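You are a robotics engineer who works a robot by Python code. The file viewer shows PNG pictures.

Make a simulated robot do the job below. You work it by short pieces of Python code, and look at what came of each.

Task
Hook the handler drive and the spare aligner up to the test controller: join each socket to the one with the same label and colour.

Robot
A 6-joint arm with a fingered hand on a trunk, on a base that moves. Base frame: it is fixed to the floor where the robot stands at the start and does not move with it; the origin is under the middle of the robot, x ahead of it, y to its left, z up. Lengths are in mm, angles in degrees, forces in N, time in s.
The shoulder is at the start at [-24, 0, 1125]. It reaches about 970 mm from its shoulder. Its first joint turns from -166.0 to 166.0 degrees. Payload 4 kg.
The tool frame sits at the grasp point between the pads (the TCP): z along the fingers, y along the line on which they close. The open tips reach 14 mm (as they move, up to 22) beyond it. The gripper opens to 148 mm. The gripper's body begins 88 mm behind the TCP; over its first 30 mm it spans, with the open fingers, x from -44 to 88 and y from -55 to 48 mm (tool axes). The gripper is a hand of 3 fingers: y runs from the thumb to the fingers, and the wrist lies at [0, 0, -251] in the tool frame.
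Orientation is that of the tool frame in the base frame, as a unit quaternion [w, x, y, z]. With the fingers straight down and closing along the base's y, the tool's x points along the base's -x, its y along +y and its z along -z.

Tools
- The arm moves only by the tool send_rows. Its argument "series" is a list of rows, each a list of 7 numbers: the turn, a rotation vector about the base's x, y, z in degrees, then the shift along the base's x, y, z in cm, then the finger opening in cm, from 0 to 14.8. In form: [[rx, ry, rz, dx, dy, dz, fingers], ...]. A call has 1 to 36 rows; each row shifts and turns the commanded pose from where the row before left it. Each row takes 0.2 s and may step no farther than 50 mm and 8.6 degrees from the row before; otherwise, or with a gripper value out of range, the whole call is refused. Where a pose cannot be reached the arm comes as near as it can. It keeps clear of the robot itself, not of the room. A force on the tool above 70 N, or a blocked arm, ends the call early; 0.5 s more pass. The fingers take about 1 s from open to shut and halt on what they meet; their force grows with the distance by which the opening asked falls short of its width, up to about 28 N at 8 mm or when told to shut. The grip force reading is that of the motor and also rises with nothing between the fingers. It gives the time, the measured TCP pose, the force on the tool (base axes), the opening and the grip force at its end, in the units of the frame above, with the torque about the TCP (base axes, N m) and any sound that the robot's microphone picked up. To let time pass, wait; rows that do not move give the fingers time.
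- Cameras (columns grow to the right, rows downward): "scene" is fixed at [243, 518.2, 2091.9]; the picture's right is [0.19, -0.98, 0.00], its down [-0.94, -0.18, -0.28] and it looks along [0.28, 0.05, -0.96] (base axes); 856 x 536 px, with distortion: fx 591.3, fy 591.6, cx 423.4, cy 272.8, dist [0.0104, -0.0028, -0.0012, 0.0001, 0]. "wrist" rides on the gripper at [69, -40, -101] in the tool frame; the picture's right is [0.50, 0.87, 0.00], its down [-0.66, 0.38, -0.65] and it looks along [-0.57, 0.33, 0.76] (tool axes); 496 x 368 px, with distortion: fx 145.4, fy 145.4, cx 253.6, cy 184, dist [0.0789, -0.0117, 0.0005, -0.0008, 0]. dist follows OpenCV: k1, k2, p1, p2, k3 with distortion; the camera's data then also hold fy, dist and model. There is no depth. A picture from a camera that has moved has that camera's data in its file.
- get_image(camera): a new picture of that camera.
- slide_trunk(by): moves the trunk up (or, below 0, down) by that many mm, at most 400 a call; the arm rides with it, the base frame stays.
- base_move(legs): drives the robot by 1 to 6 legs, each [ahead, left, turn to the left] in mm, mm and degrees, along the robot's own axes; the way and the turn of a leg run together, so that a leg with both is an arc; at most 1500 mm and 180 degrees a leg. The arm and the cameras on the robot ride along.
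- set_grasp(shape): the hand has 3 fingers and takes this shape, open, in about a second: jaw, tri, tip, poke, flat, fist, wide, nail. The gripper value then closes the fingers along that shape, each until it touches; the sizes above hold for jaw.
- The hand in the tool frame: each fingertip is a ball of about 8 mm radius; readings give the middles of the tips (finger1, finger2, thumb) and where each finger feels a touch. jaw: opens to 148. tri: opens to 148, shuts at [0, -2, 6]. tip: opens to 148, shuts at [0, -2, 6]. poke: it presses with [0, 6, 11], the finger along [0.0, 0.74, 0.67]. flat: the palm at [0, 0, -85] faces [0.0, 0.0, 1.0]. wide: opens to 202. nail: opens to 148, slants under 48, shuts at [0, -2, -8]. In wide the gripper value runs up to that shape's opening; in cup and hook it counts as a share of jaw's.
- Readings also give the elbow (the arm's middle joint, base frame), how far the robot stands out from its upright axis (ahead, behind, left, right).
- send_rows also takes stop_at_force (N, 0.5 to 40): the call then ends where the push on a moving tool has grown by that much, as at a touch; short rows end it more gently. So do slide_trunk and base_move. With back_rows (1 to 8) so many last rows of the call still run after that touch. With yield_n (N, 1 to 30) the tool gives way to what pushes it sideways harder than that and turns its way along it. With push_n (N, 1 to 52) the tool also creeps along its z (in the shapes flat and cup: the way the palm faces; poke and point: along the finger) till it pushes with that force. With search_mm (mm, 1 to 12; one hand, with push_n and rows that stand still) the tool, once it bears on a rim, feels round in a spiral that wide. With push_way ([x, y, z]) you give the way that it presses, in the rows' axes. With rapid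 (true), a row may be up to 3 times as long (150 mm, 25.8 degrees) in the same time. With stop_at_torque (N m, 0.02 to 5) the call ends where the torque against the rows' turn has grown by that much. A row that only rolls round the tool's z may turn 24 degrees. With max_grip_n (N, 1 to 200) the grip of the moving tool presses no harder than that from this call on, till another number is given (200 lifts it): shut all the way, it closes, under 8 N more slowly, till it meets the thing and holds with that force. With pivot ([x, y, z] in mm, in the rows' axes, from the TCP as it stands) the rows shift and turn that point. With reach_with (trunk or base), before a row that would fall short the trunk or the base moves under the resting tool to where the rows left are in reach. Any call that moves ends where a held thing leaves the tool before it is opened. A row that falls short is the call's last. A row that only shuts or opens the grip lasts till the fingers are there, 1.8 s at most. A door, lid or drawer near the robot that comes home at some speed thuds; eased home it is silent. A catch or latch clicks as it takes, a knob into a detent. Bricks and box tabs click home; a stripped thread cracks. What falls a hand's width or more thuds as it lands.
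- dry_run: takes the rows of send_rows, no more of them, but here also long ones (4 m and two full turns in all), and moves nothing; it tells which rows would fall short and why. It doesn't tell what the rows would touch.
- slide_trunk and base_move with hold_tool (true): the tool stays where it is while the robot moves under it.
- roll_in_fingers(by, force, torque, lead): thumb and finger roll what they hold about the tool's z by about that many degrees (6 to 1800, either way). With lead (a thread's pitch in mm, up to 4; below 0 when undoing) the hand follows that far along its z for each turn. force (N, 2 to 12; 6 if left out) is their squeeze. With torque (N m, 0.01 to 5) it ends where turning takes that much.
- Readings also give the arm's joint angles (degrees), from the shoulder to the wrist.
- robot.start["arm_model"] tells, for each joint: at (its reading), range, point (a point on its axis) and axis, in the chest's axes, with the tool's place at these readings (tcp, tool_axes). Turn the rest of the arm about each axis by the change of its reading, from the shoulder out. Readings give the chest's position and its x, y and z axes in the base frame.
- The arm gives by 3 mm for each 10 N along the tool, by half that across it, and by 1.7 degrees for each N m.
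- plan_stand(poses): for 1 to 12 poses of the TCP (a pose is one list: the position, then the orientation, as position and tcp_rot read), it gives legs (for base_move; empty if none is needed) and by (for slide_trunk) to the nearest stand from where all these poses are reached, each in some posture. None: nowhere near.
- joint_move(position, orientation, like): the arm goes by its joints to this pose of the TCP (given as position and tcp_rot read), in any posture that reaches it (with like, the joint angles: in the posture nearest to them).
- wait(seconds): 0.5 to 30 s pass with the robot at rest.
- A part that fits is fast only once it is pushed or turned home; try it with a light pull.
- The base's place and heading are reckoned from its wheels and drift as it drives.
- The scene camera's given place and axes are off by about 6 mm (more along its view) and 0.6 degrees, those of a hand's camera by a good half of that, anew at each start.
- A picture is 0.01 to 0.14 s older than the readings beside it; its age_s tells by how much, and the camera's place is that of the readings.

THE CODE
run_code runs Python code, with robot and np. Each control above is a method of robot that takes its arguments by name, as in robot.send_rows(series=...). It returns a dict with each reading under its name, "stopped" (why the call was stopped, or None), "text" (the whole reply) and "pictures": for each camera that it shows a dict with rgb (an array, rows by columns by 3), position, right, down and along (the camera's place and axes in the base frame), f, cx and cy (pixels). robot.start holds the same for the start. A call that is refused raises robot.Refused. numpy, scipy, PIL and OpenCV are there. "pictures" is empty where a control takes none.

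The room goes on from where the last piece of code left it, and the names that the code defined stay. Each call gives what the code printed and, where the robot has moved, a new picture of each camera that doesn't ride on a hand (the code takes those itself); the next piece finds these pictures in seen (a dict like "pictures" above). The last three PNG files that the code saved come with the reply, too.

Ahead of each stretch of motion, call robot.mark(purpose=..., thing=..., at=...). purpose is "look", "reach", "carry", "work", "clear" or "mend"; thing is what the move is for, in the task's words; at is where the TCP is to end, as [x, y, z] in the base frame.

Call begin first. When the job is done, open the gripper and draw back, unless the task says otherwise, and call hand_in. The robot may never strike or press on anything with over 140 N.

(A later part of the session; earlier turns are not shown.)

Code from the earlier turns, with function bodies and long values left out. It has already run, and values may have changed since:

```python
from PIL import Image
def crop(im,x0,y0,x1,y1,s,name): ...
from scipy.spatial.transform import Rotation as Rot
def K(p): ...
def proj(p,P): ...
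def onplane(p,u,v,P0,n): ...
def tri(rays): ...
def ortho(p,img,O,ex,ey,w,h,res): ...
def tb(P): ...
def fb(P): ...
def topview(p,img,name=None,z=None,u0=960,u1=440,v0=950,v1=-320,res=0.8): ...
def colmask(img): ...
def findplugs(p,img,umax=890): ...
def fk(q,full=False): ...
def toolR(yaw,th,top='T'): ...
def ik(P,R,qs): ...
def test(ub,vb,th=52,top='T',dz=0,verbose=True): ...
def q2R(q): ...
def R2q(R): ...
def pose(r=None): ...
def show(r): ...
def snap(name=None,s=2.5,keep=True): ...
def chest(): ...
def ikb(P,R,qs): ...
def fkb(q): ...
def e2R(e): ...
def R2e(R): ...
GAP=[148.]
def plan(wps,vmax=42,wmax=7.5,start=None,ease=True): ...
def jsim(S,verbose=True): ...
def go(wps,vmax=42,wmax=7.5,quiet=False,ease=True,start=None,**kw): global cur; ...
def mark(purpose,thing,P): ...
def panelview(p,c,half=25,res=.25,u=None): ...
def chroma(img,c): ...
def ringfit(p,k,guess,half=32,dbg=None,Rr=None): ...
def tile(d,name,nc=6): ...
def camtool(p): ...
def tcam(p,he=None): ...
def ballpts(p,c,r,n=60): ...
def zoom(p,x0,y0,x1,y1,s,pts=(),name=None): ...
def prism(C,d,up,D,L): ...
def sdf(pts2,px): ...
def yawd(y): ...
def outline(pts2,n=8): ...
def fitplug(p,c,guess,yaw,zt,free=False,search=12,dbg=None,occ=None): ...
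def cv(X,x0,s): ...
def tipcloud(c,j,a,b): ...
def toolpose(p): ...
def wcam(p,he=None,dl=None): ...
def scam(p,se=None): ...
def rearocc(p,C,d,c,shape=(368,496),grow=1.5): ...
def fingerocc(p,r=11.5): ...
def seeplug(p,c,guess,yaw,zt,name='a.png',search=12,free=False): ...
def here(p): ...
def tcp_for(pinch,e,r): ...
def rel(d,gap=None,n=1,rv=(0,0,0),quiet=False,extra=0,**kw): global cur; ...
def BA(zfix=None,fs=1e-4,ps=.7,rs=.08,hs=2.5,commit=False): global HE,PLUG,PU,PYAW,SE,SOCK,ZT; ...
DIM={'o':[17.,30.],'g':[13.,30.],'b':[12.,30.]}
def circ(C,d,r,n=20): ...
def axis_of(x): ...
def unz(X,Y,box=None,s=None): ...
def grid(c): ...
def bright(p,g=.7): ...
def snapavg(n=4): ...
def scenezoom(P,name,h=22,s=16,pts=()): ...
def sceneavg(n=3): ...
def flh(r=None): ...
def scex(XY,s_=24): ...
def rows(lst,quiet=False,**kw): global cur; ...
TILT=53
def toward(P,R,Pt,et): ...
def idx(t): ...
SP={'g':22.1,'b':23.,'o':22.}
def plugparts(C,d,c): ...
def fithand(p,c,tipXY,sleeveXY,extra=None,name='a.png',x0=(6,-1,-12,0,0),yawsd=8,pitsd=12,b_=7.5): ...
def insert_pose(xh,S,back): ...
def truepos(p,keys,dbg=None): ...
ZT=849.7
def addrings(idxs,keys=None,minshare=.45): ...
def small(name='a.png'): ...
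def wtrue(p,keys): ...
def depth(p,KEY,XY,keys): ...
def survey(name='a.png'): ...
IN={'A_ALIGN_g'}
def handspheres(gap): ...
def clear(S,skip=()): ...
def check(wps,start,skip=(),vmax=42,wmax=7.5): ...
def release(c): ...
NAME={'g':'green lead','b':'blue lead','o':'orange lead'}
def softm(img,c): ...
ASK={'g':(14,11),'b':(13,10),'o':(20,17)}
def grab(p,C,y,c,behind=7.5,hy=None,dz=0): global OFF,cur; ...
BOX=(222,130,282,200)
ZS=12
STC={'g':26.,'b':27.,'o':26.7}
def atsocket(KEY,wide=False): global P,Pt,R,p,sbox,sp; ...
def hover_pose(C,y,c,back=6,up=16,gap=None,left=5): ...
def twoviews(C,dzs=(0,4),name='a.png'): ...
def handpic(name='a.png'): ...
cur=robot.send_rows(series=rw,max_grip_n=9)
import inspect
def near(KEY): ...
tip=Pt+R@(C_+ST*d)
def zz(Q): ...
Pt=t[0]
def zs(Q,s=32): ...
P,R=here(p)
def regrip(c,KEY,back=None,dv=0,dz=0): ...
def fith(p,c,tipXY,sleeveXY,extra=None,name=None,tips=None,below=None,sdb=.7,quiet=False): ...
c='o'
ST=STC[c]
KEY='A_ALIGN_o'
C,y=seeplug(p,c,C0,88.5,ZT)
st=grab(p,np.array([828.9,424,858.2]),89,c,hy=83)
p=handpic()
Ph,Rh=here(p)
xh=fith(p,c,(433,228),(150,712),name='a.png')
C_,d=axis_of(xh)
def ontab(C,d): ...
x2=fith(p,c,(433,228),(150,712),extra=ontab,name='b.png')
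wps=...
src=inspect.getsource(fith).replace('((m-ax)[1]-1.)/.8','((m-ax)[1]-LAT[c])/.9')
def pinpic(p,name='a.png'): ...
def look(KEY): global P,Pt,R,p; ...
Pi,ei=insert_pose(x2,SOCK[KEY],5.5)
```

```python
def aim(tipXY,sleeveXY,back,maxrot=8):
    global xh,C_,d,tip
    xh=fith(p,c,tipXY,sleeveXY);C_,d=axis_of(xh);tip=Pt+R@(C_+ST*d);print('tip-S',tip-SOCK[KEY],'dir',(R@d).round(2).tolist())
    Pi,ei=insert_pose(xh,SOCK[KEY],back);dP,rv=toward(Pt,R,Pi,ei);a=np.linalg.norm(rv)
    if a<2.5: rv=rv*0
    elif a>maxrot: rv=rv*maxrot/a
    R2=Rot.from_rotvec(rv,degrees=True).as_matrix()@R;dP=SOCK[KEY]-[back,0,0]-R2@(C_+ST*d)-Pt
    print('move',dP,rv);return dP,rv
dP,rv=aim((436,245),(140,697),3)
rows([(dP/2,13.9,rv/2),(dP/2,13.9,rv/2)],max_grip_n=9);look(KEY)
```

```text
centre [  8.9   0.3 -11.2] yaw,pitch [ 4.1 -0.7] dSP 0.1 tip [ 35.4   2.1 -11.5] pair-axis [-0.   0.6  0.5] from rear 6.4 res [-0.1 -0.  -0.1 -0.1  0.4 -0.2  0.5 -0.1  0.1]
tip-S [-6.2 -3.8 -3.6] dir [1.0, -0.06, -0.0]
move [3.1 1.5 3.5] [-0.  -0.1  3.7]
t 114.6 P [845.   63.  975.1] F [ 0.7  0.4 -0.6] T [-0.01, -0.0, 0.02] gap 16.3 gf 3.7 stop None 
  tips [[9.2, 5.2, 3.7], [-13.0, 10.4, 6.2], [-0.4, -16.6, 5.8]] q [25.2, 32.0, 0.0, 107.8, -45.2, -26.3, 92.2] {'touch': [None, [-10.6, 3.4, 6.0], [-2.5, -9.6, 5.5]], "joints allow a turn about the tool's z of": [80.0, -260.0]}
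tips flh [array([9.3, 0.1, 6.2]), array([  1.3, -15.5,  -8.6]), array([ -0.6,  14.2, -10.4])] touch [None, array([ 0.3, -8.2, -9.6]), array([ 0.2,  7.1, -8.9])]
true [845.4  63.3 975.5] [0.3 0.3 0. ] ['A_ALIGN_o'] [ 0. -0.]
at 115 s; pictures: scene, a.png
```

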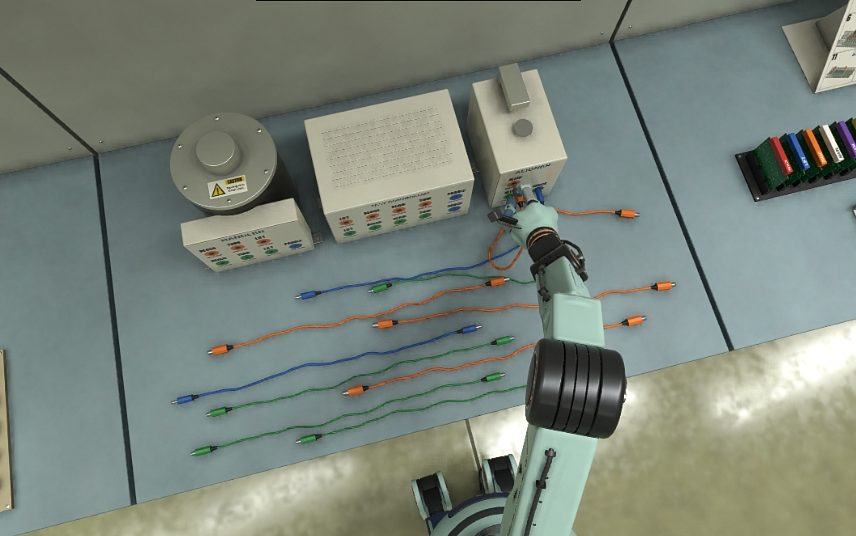

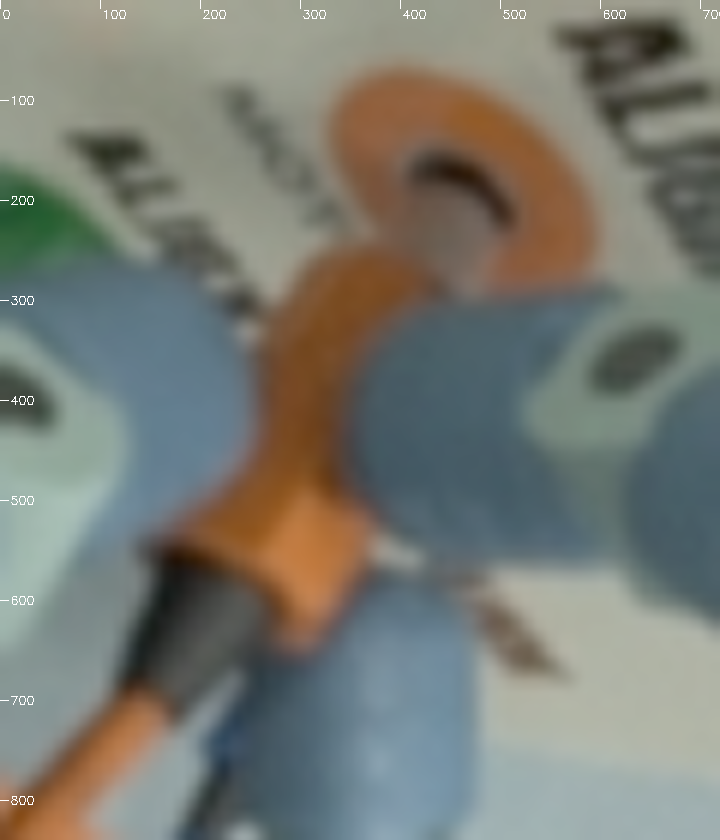

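```python
dP,rv=aim((442,232),(145,697),1.5)
mark('work',NAME[c],Pt+dP+[9,0,0])
rows([(dP,13.9,rv)]+[([1.8,0,0],13.9)]*5,stop_at_force=4);p=handpic()
```

```text
centre [  9.1   0.7 -10.3] yaw,pitch [5.7 0.6] dSP 0.1 tip [ 35.5   3.3 -10. ] pair-axis [ 0.  -0.4  0.9] from rear 6.2 res [ 0.1  0.1  0.2  0.1 -0.7  0.3  0.7  0.1  0.1]
tip-S [-2.7  0.8  2.4] dir [1.0, 0.03, 0.02]
move [ 1.2 -0.8 -2.4] [ 0.  0. -0.]
t 116.1 P [855.2  63.3 973.8] F [-0.7 -0.5  0.5] T [0.01, -0.0, -0.04] gap 15.8 gf 2.8 stop None 
  tips [[9.2, 5.2, 3.7], [-11.6, 6.0, 5.8], [0.3, -13.6, 5.0]] q [24.7, 32.9, 0.0, 106.1, -45.7, -25.5, 93.1] {'touch': [None, [-9.8, 4.3, 6.7], [-2.1, -11.2, 5.1]], "joints allow a turn about the tool's z of": [80.0, -260.0]}
tips flh [array([9.3, 0.1, 6.2]), array([  0.4, -11. ,  -9.1]), array([ 0.1, 11.9, -8.2])] touch [None, array([ 1.5, -8.6, -9.1]), array([-0.4,  8.6, -9. ])]
at 116 s; pictures: scene, a.png
```

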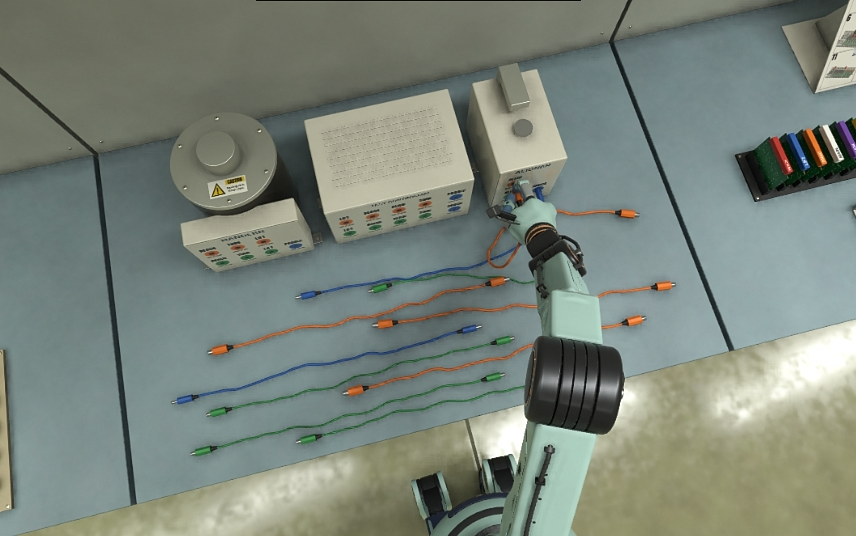

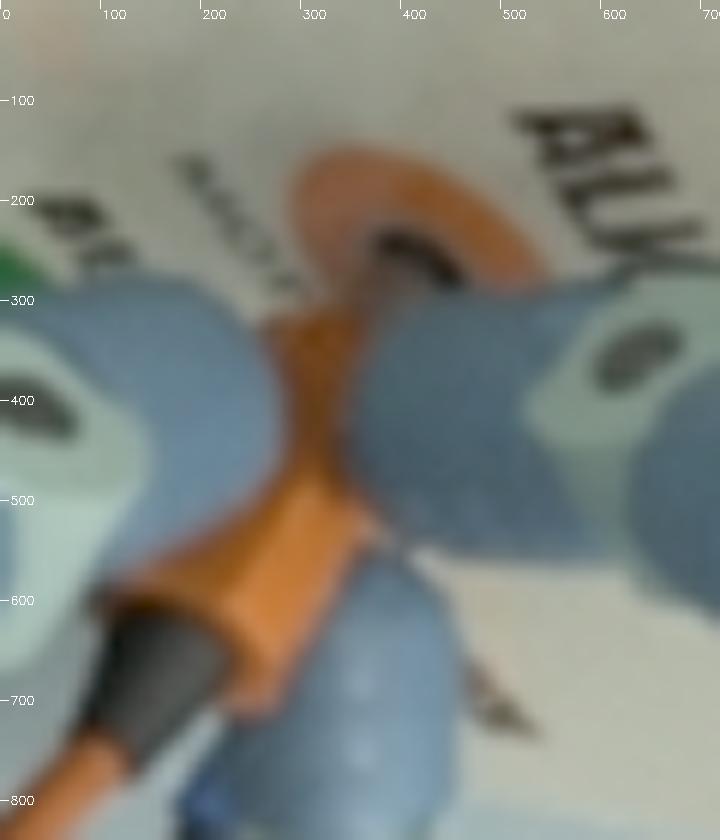

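```python
rows([([-.5,1.2,2.3],13.9),([1,0,0],13.9)],max_grip_n=14);p=handpic()
```

```text
t 117.6 P [854.8  65.2 975.1] F [-0.3 -0.2 -0.4] T [-0.03, -0.01, 0.0] gap 15.3 gf 3.0 stop None 
  tips [[9.2, 5.2, 3.7], [-11.6, 6.0, 5.8], [0.3, -13.6, 5.0]] q [24.6, 32.8, 0.0, 106.1, -45.6, -25.4, 93.1] {'touch': [None, [-9.5, 4.2, 5.5], [-1.0, -10.8, 5.9]], "joints allow a turn about the tool's z of": [80.0, -260.0]}
tips flh [array([9.3, 0.1, 6.2]), array([  0.4, -11. ,  -9.1]), array([ 0.1, 11.9, -8.2])] touch [None, array([ 0.7, -8.4, -8.2]), array([ 0.9,  8.9, -8.6])]
at 118 s; pictures: scene, a.png
```

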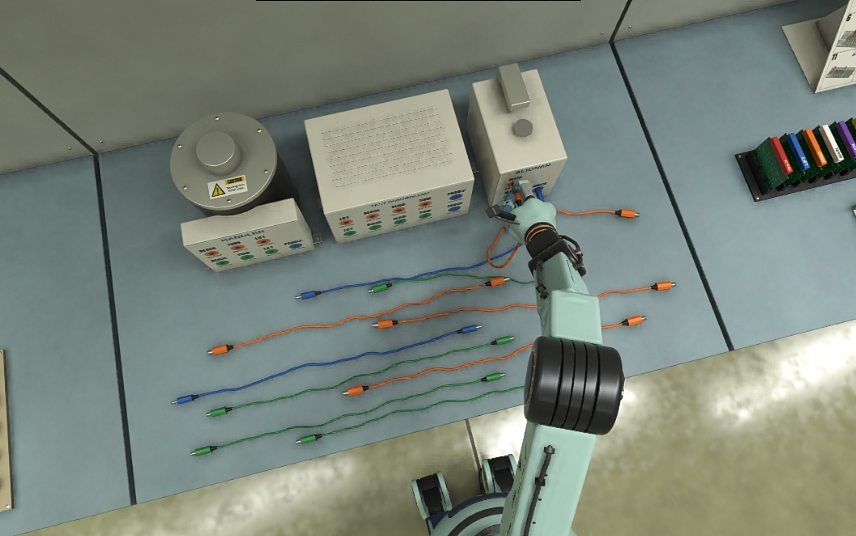

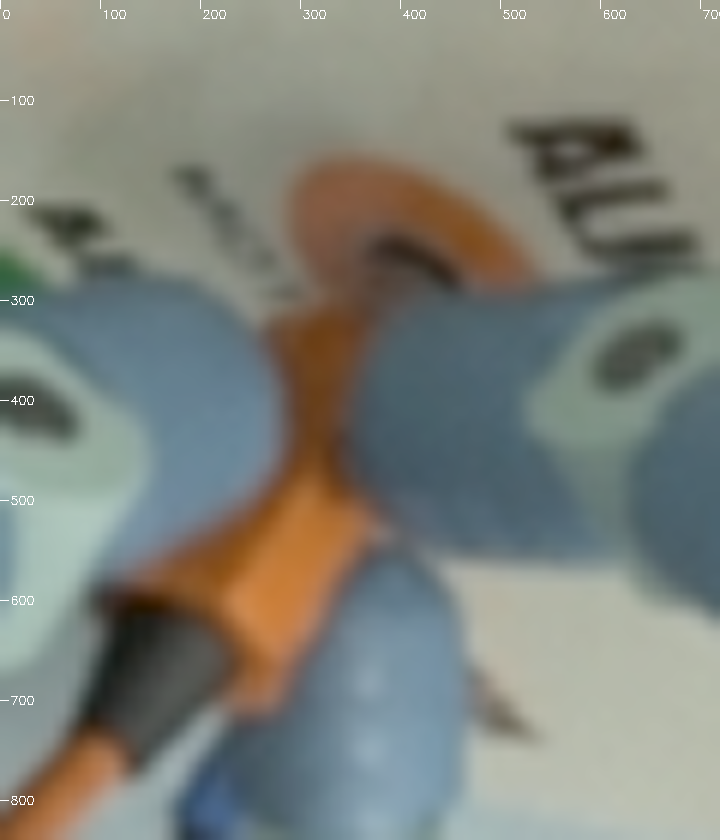

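```python
rows([([1.5,0,.3],13.9),([1.5,0,.2],13.9)]);p=handpic()
```

```text
t 118.2 P [856.7  65.9 977.2] F [-2.2  0.   1.6] T [0.01, 0.03, -0.04] gap 15.4 gf 2.4 stop None 
  tips [[9.2, 5.2, 3.7], [-11.6, 6.0, 5.8], [0.3, -13.6, 5.0]] q [24.4, 32.8, 0.0, 105.7, -46.0, -25.0, 93.7] {'touch': [None, [-10.1, 4.4, 7.3], [-3.1, -11.7, 4.7]], "joints allow a turn about the tool's z of": [80.0, -260.0]}
tips flh [array([9.3, 0.1, 6.2]), array([  0.4, -11. ,  -9.1]), array([ 0.1, 11.9, -8.2])] touch [None, array([ 1.9, -8.9, -9.6]), array([-1.4,  8.6, -9.6])]
at 118 s; pictures: scene, a.png
```

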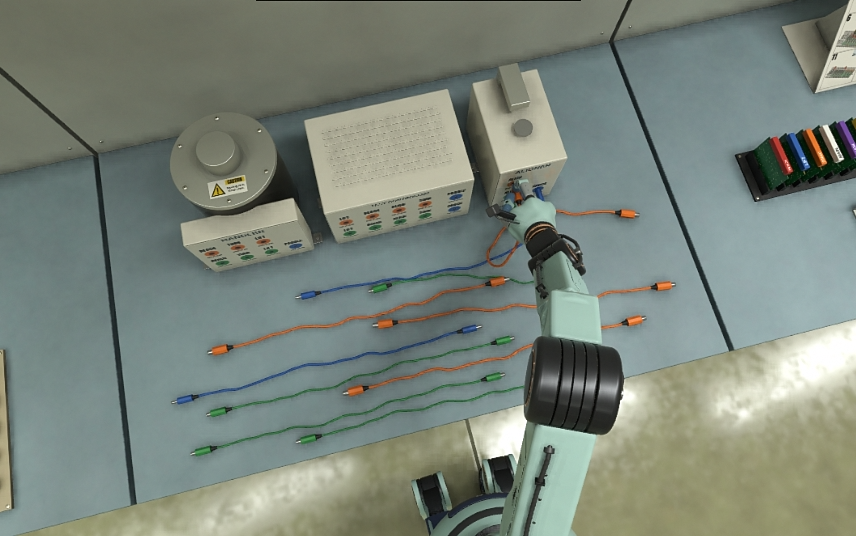

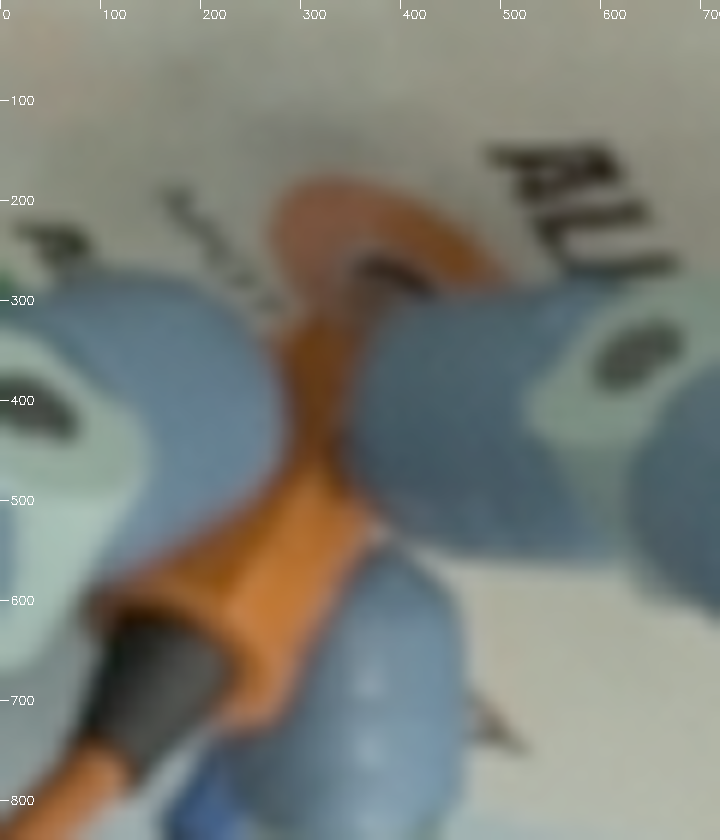

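```python
P,R=here(p);Pt=truepos(p,[KEY])[0]
xh=fith(p,c,(380,322),(105,750),sdb=2);C_,d=axis_of(xh);print('tip-S',Pt+R@(C_+ST*d)-SOCK[KEY],'dir',(R@d).round(2).tolist(),'rear',Pt+R@(C_-26*d)-SOCK[KEY])
def inhole(C,d): return (Pt+R@(C+(ST-3)*d)-SOCK[KEY])[1:]/.5
xh=fith(p,c,(380,322),(105,750),sdb=2,extra=inhole);C_,d=axis_of(xh);print('tip-S',Pt+R@(C_+ST*d)-SOCK[KEY],'dir',(R@d).round(2).tolist(),'rear',Pt+R@(C_-26*d)-SOCK[KEY])
```

```text
centre [  2.    0.4 -10.5] yaw,pitch [-1.3 -9.8] dSP -0.1 tip [ 28.1  -0.2 -15. ] pair-axis [0.3 0.  1.5] from rear 13.0 res [ 0.1 -0.   0.   0.1 -0.2  0.4 -0.2 -0.8 -0.1]
tip-S [ 1.1 -1.2 -0.3] dir [0.98, -0.09, -0.16] rear [-50.4   3.7   8.2]
centre [  1.9   0.6 -10.4] yaw,pitch [-0.9 -9.7] dSP -0.3 tip [ 28.1   0.2 -14.9] pair-axis [ 0.2 -0.2  1.4] from rear 13.0 res [-0.6 -0.5  0.   0.1 -0.4  0.3 -0.1 -0.8 -0.3 -1.   0.5]
tip-S [ 1.1 -0.8 -0.2] dir [0.98, -0.09, -0.16] rear [-50.5   3.8   8.2]
at 118 s; pictures: none, as the robot has not moved
```

```python
dw=R@d;rv=np.degrees(np.cross(dw,[1,0,0]))*.9
R2=Rot.from_rotvec(rv,degrees=True).as_matrix()@R;dP=(R-R2)@(C_+ST*d)+[0,.5,0];print(dP,rv)
rows([(dP/2,13.9,rv/2),(dP/2,13.9,rv/2),([1.5,0,0],13.9),([1,0,0],10.5),([1.5,0,0],10.5),([1.5,0,0],10.5)]);p=handpic()
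```

```text
[-1.9 -1.8 -4.2] [ 0.  -8.3  4.4]
t 120.2 P [860.1  63.8 973.9] F [-5.3  0.2  1. ] T [-0.02, 0.05, -0.05] gap 14.1 gf 12.2 stop None 
  tips [[5.8, 3.0, 1.7], [-11.6, 6.0, 5.8], [0.4, -10.9, 3.9]] q [26.9, 36.4, 0.0, 106.9, -42.8, -38.7, 86.1] {'touch': [[2.8, 1.3, 7.6], [-10.9, 3.9, 11.0], [-0.2, -8.5, 3.6]], "joints allow a turn about the tool's z of": [80.0, -260.0]}
tips flh [array([5.3, 0.3, 4.2]), array([  0.4, -11. ,  -9.1]), array([ 0. ,  9.6, -6.4])] touch [array([ 7.9,  0.3, -2.1]), array([  4.3,  -8.8, -12.6]), array([ 0.2,  7.3, -5.7])]
at 120 s; pictures: scene, a.png
```

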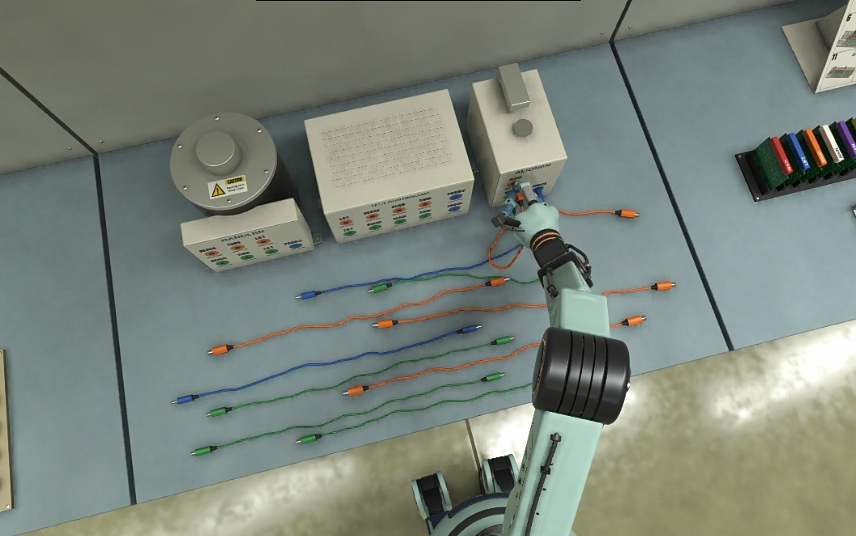

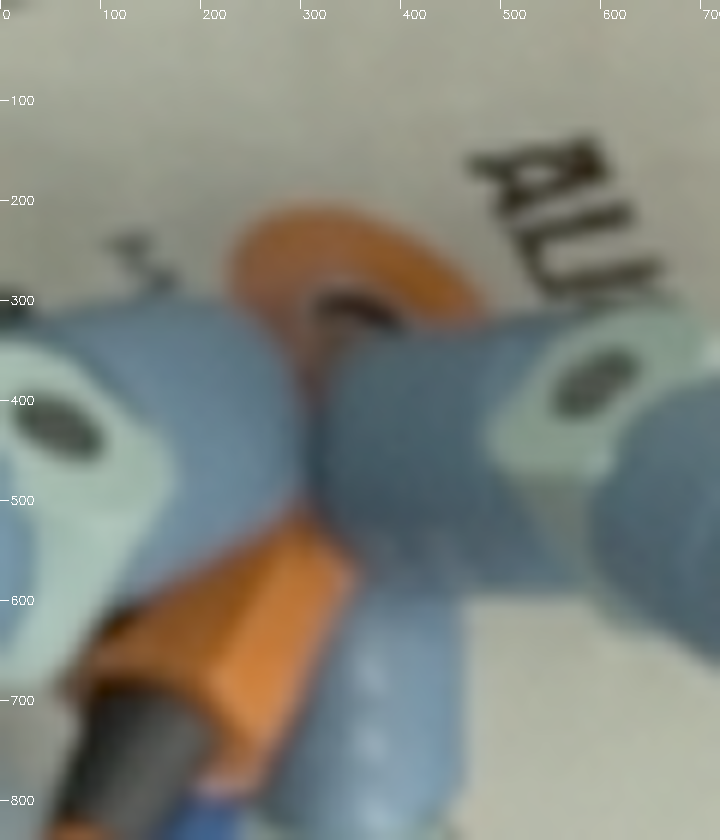

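```python
P,R=here(p);Pt=truepos(p,[KEY])[0];w=wcam(p,dl=np.r_[fb(Pt-P),0,0,0]);S=SOCK[KEY]
bx=(222,140,272,210)
pts=np.vstack([proj(w,fb(circ(S,np.array([1.,0,0]),5.2)))])
Image.fromarray(grid(zoom(bright(p,.6),*bx,14,pts))).save('a.png',compress_level=1)
sp,sbox=scenezoom(S+[-15,0,0],'b.png',h=16,s=24,pts=[S,S-[20,0,0],S-[50,0,0]])
print(zz(S))
xh=fith(p,c,(345,362),(80,835),sdb=2);C_,d=axis_of(xh);print('tip-S',Pt+R@(C_+ST*d)-S,'dir',(R@d).round(2).tolist(),'rear',Pt+R@(C_-26*d)-S)
```

```text
[365.7 334.8]
centre [ -3.8  -0.5 -10. ] yaw,pitch [ 2.2 -9.7] dSP -0.1 tip [ 22.3   0.5 -14.5] pair-axis [ 0.5 -0.4  2.8] from rear 18.6 res [ 0.2  0.1  0.1  0.1 -0.6  1.1  0.3 -0.8 -0.1]
tip-S [ 0.2  0.1 -0.3] dir [1.0, 0.04, -0.02] rear [-52.2  -1.9   0.5]
at 120 s; pictures: a.png, b.png
```

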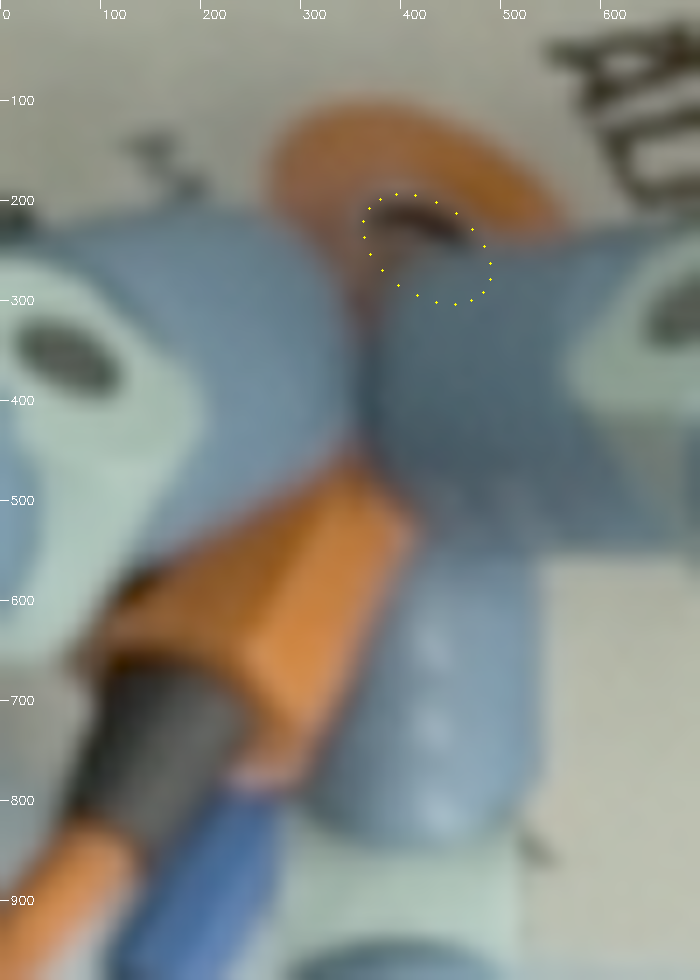

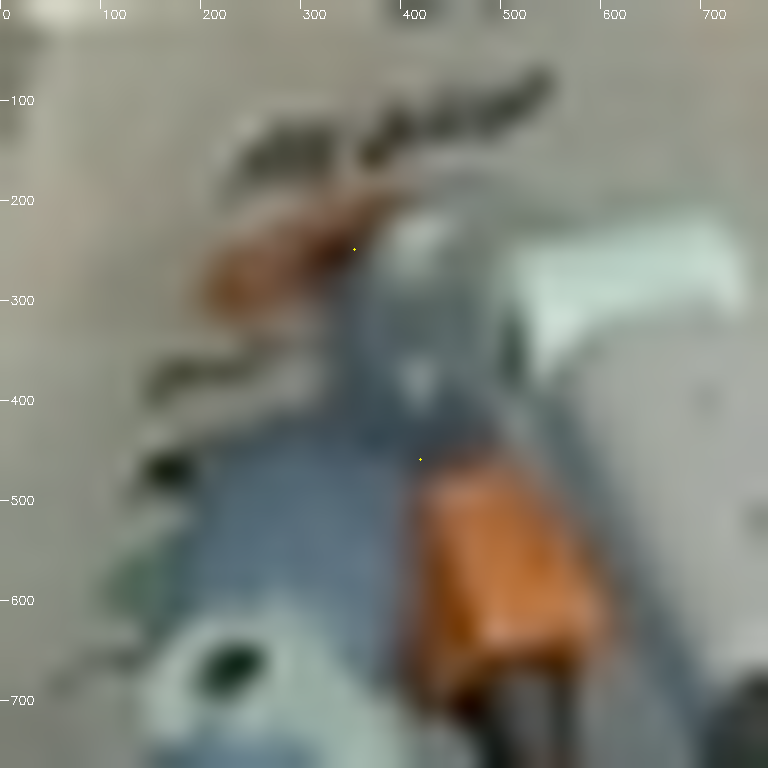

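```python
mark('mend',NAME[c],Pt+[6,1.2,2])
rows([([-4,0,0],10.5),([0,0,0],10.5),([0,1.2,2],10.5),([1.5,0,0],10.5),([1.5,0,0],10.5),([1.5,0,0],10.5)]);p=handpic()
```

```text
t 121.6 P [861.2  64.3 975.3] F [-2.8  0.7 -0.8] T [-0.02, 0.01, 0.01] gap 13.6 gf 8.7 stop None 
  tips [[5.6, 3.8, 2.1], [-11.0, 8.4, 5.7], [-0.2, -12.3, 4.4]] q [26.7, 36.3, 0.0, 106.8, -42.8, -38.5, 86.3] {'touch': [[1.8, 1.8, 6.4], [-10.0, 4.8, 10.3], [-1.0, -9.9, 4.7]], "joints allow a turn about the tool's z of": [80.0, -260.0]}
tips flh [array([ 5.7, -0.5,  4.1]), array([  1.3, -12.8,  -7.7]), array([-0.3, 10.6, -7.7])] touch [array([ 6.6, -0.7, -1.9]), array([  4.5,  -9.2, -11.2]), array([ 0.3,  8.1, -7.5])]
at 122 s; pictures: scene, a.png
```

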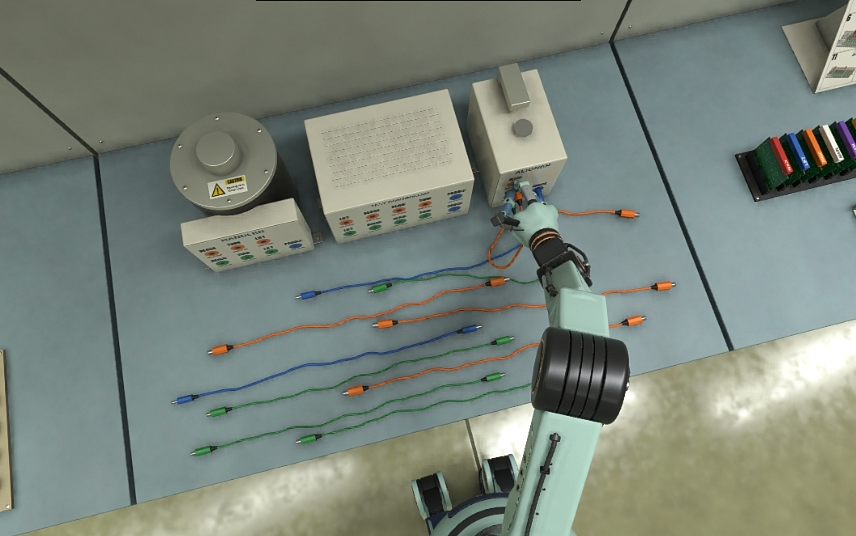

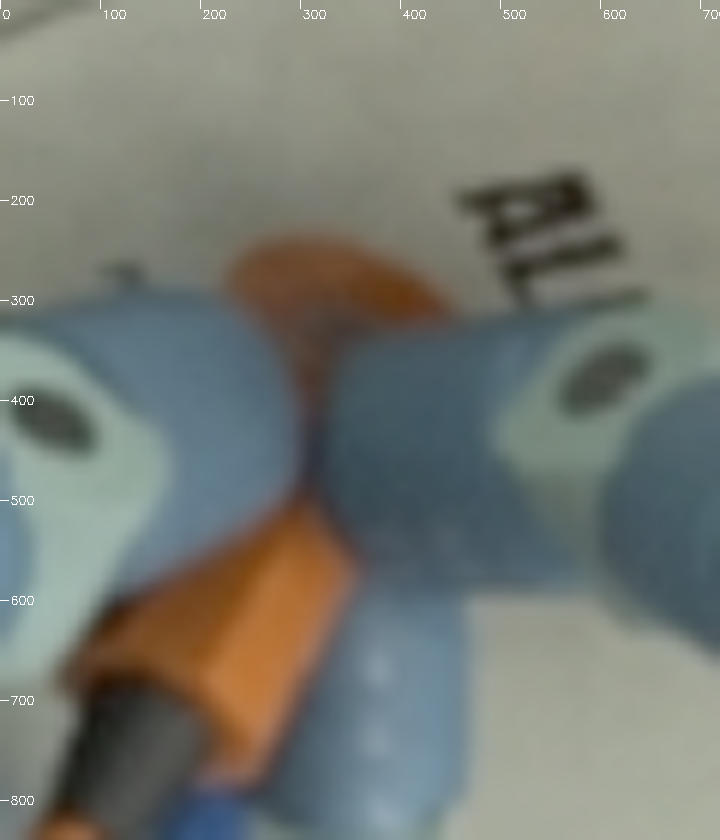

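```python
mark('work',NAME[c],Pt+[8,1.2,2])
rows([([1.5,0,0],10.5)]*3)
p=snap();Image.fromarray(grid(zoom(bright(p,.6),222,140,282,210,12))).save('a.png',compress_level=1)
```

```text
t 122.6 P [866.4  64.5 974.8] F [-4.9  0.2  1. ] T [0.03, 0.03, 0.02] gap 13.3 gf 9.8 stop None 
  tips [[5.6, 2.8, 1.9], [-11.1, 6.9, 5.0], [-0.2, -12.3, 4.4]] q [26.6, 36.5, 0.0, 106.0, -43.2, -38.0, 86.9] {'touch': [[1.8, -0.1, 7.6], [-12.0, 3.7, 10.1], [-0.7, -10.0, 4.4]], "joints allow a turn about the tool's z of": [80.0, -260.0]}
tips flh [array([5.3, 0.4, 3.8]), array([  0.3, -11.5,  -7.9]), array([-0.3, 10.6, -7.7])] touch [array([ 7. ,  1. , -3.4]), array([  2.9,  -9.2, -12.9]), array([ 0.1,  8.3, -7.1])]
at 123 s; pictures: scene, a.png
```

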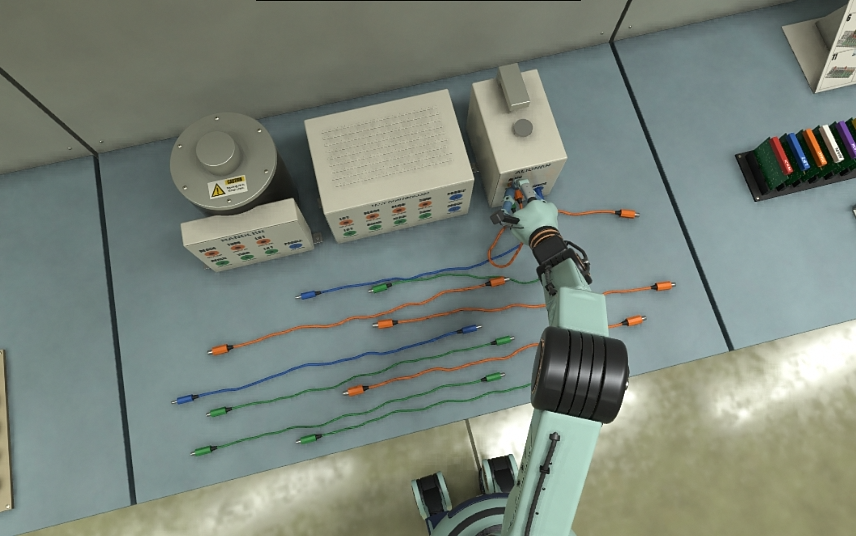

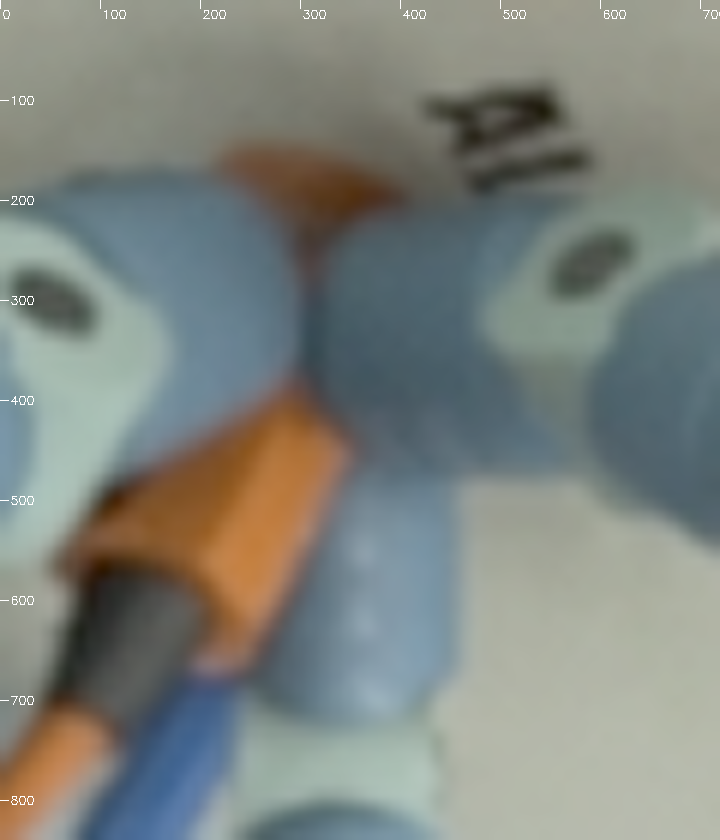

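```python
print(depth(p,KEY,(80,835),[KEY]))
regrip(c,KEY,back=2);p=handpic()
```

```text
(np.float64(4.3), array([-1.2,  0.8]))
regrip [-24.2  -1.2  -9.1] [-0.4  7.9 -0.2]
t 126.1 P [841.2  63.3 966.2] F [-2.7  0.4  2.1] T [-0.02, -0.1, 0.01] gap 11.2 gf 4.9 stop None 
  tips [[16.9, 10.9, 5.3], [-8.9, 4.8, 6.1], [-0.3, -12.4, 6.5]] q [27.0, 33.6, 0.0, 107.4, -51.9, -30.2, 94.0] {'mean force': [-1.59, -0.69, 0.72], 'touch': [[17.0, 6.1, 13.7], [-4.7, 3.9, 8.1], [1.3, -6.6, 7.0]], "joints allow a turn about the tool's z of": [80.0, -260.0]}
tips flh [array([16.3, -1. , 12.9]), array([ 1.7, -8.6, -7.9]), array([ 1.3, 10.6, -9.1])] touch [array([21.6,  3.2,  5.9]), array([ 5.2, -5.7, -6.6]), array([ 4.3,  6.4, -5.9])]
at 126 s; pictures: scene, a.png
```

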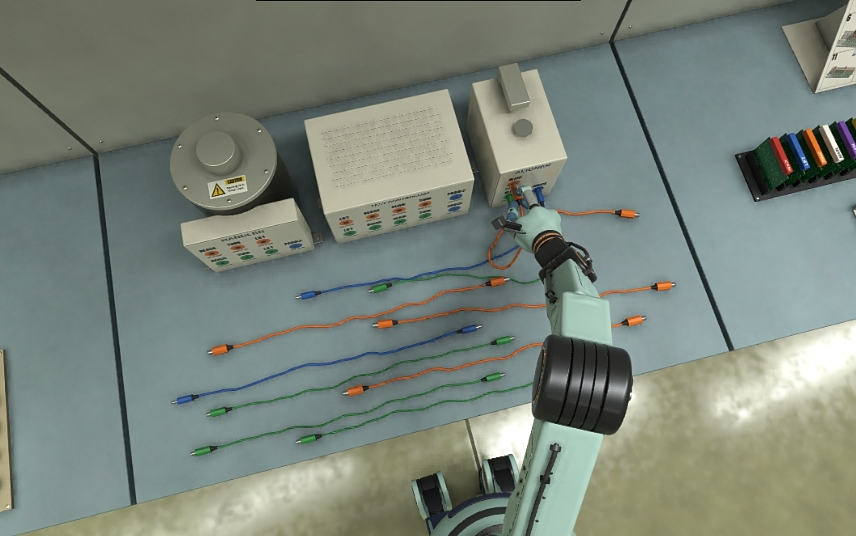

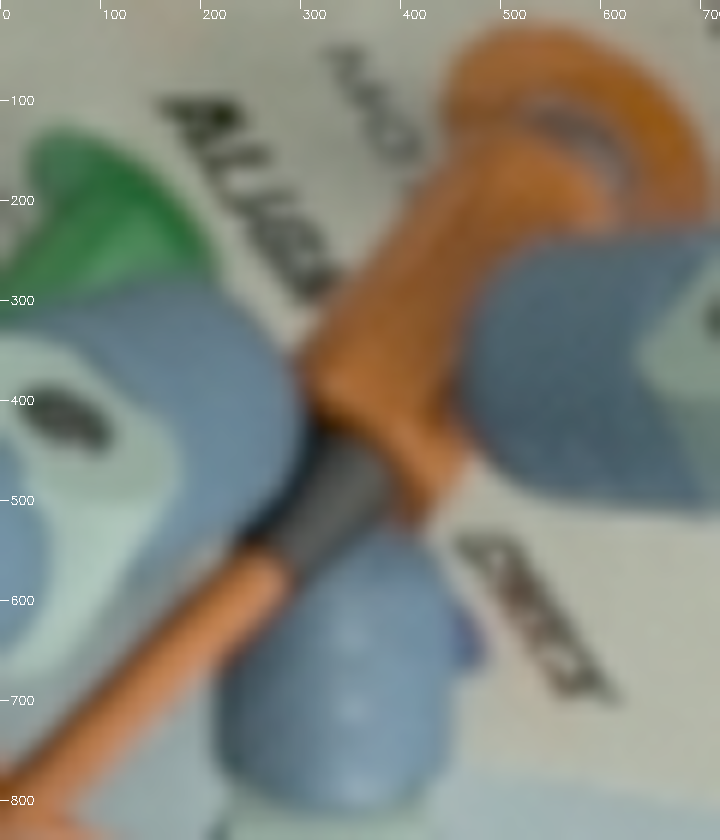

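```python
rows([([2,0,0],0)]*8,stop_at_force=22)
p=handpic();print(cur.get('heard'))
```

```text
t 128.1 P [848.8  62.9 968.1] F [-18.2   0.6   3.2] T [-0.01, 0.0, 0.07] gap 12.4 gf 5.0 stop None 
  tips [[16.0, 9.3, 5.2], [-9.4, 3.9, 5.2], [-0.3, -12.4, 6.5]] q [26.5, 34.3, 0.0, 105.5, -53.3, -28.9, 96.0] {'touch': [[15.0, 7.3, 12.9], [-5.6, 4.0, 7.9], [2.3, -9.2, 7.6]], "joints allow a turn about the tool's z of": [70.0, -270.0], 'heard': 'snap'}
tips flh [array([15.3, -0.1, 11.7]), array([ 0.4, -8.1, -8.1]), array([ 1.3, 10.6, -9.1])] touch [array([20.3,  1.2,  5.5]), array([ 4.6, -6.3, -7. ]), array([ 4.5,  9.1, -6.7])]
snap
at 128 s; pictures: scene, a.png
```

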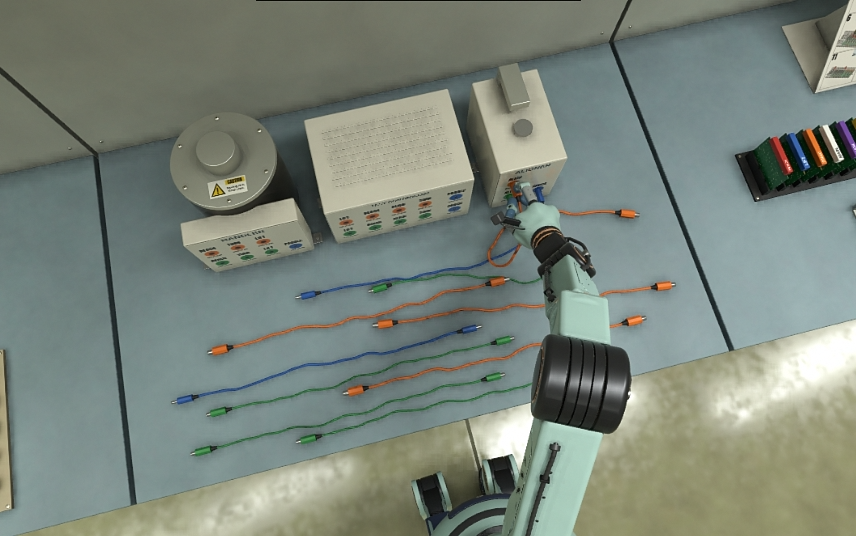

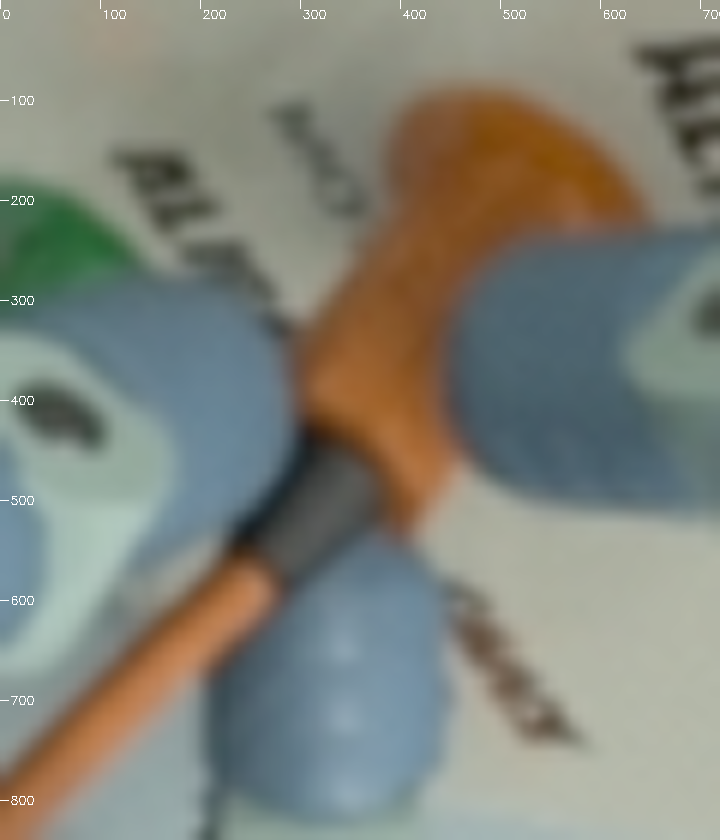

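```python
print(depth(p,KEY,(255,570),[KEY]));IN.add(KEY)
ASK['o']=(17,13);EB=1.8
CAMT=tcam(p)['position']
def tipof(xh):
    C,d=axis_of(xh);t=C+(SP[c]+2.4)*d;r=(t-CAMT)/np.linalg.norm(t-CAMT);return t+EB*r,r,d
def square(xh):
    e=np.array([-xh[3],TILT-xh[4],0.]);C,d=axis_of(xh)
    for i in range(5):
        a=e2R(e)@d;e[0]-=np.degrees(np.arctan2(a[1],a[0]));e[1]-=np.degrees(np.arcsin(a[2]))
    return e
def prepose(xh,KEY,along=7.5,dp=-2):
    x=np.array(xh,float);x[4]+=dp;x[2]+=np.radians(dp)*9;t,r,d=tipof(x);e=square(x);R_=e2R(e)
    return SOCK[KEY]-R_@(t+along*r),e
def feed(tipXY,sleeveXY,go_=True,maxrot=9):
    """slide the pin onto the hole along the camera's line of sight, then 3 mm in"""
    global xh,p
    xh=fith(p,c,tipXY,sleeveXY);t,r,d=tipof(xh);S=SOCK[KEY];tip=Pt+R@t;dw=R@d
    rv=np.degrees(np.cross(dw,[1,0,0]));a=np.linalg.norm(rv);rv=rv*(0 if a<3 else min(1,maxrot/a))
    R2=Rot.from_rotvec(rv,degrees=True).as_matrix()@R;rw=R2@r
    A=S-2.8*rw;dP=A-R2@t-Pt;print('tip-S',tip-S,'dir',dw.round(2).tolist(),'move',dP,rv)
    if not go_: return
    g=GAP[0];n=2 if a>=3 or np.linalg.norm(dP)>4 else 1;mark('work',NAME[c],Pt+dP+[9,-1,-2])
    lat=np.r_[0,rw[1:]]
    rows([(dP/n,g,rv/n)]*n+[(2.2*rw,g),(2.1*rw,g),([1.2,0,0]-.7*lat,g),([1.2,0,0]-.3*lat,g)],stop_at_force=3.5)
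    p=handpic()
def deeper(n=5,f=6):
    global p
    rows([([1.5,0,0],GAP[0])]*n,stop_at_force=f);p=handpic()
def home(n=8,**kw):
    global p
    mark('work',NAME[c],SOCK[KEY]+[-35,0,4]);regrip(c,KEY,**kw)
    rows([([2,0,0],0)]*n,stop_at_force=22);ok=cur.get('heard')=='snap';p=handpic()
    if ok: IN.add(KEY)
    print('HOME' if ok else 'NO SNAP',KEY,len(IN));return ok
s=survey('s.png')
for k,cc,g in(('2L','b',(783,545)),('3L','g',(762,379)),('1R','o',(790,-185))): print(k,fitplug(s,cc,g,90 if k[1]=='L' else -100,ZT))
```

```text
(np.float64(0.1), array([ 0.2, -0.1]))
2L (array([784. , 532. , 855.7]), np.float64(88.62053792445006), array([], dtype=float64), np.float64(0.10333940118240845))
3L (array([762.1, 380.5, 856.2]), np.float64(92.39522964226445), array([], dtype=float64), np.float64(0.12422819425842863))
1R (array([ 795.1, -188.2,  858.2]), np.float64(-110.18617929898619), array([], dtype=float64), np.float64(0.09247539327363728))
at 128 s; pictures: s.png
```

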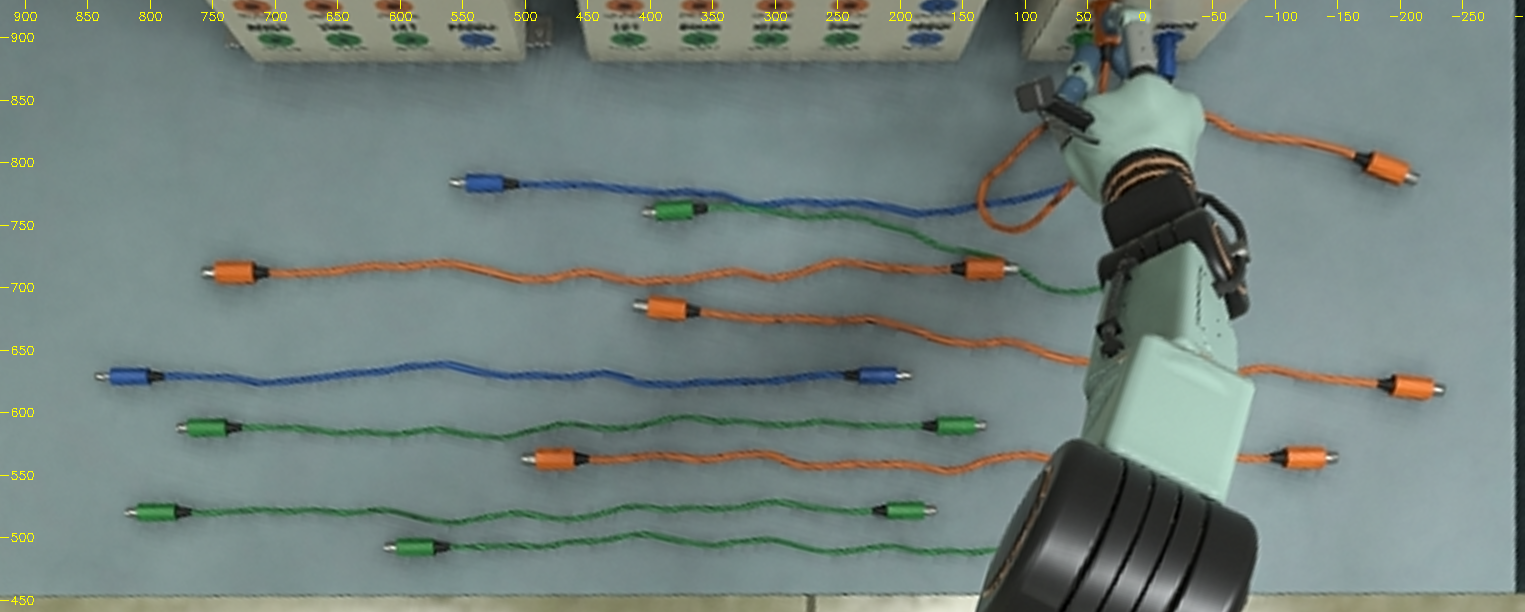

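```python
def travel(C0,y,cc,via,hy=None,skip=(),first=(-16,0,14),**kw):
    """let go, and fly to the hover pose over the next plug"""
    global c,ST,p,C,Y,st
    P0,R0=pose();Ph,eh,gh=hover_pose(C0,y if hy is None else hy,cc,**{**dict(up=18,left=3),**kw});e0=R2e(R0)
    mk=lambda P0:[(P0+first,(e0[0],54,0),DIM[c][0]+13)]+[(np.array(v[:3],float),(v[3],v[4] if len(v)>4 else 53,1.5),gh) for v in via]+[(Ph,eh,gh,.8)]
    j,cl=check(mk(P0-[1,0,0]),(P0-[1,0,0],R0),skip=(KEY,)+tuple(skip))
    if j[0]>26 or j[1]>1 or cl['panel']<4 or cl['plugs']<2: print('NOT MOVED');return
    st=release(c);wps=mk(st[0]);c=cc;ST=STC[c];mark('reach',NAME[c],Ph);go(wps,start=st)
    p=snapavg();C,Y=seeplug(p,c,C0,y,ZT,name='b.png');crop(p['rgb'],0,0,496,368,2,'w.png')
def pinch(C,y,**kw):
    global st,p
    st=grab(p,C,y,c,**kw);rows([([0,0,0],ASK[c][1])]*2,max_grip_n=10);p=handpic()
travel(np.array([784,532,855.7]),88.6,'b',[(775,150,1000,15),(765,420,940,68)],hy=87)
```

```text
15 rows; joint step,err,min q5,q 7.0 0.0 29.0 [  -3.   51.   84. -112.  -59.  108.] {'panel': 18, 'table': 17, 'plugs': 49}
t 132.8 P [781.7 519.6 887.2] F [-0.5  0.8  0. ] T [0.0, 0.0, -0.03] gap 26.9 gf 0.1 stop None 
  tips [[19.3, 10.3, 5.5], [-18.4, 10.9, 6.2], [0.3, -21.3, 5.9]] q [-3.5, 50.6, 0.0, 84.6, -111.8, -58.4, 108.5] {"joints allow a turn about the tool's z of": [60.0, -280.0]}
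plug [784.3 534.  855.7] 87.8 [] 0.064
at 133 s; pictures: scene, b.png, w.png
```

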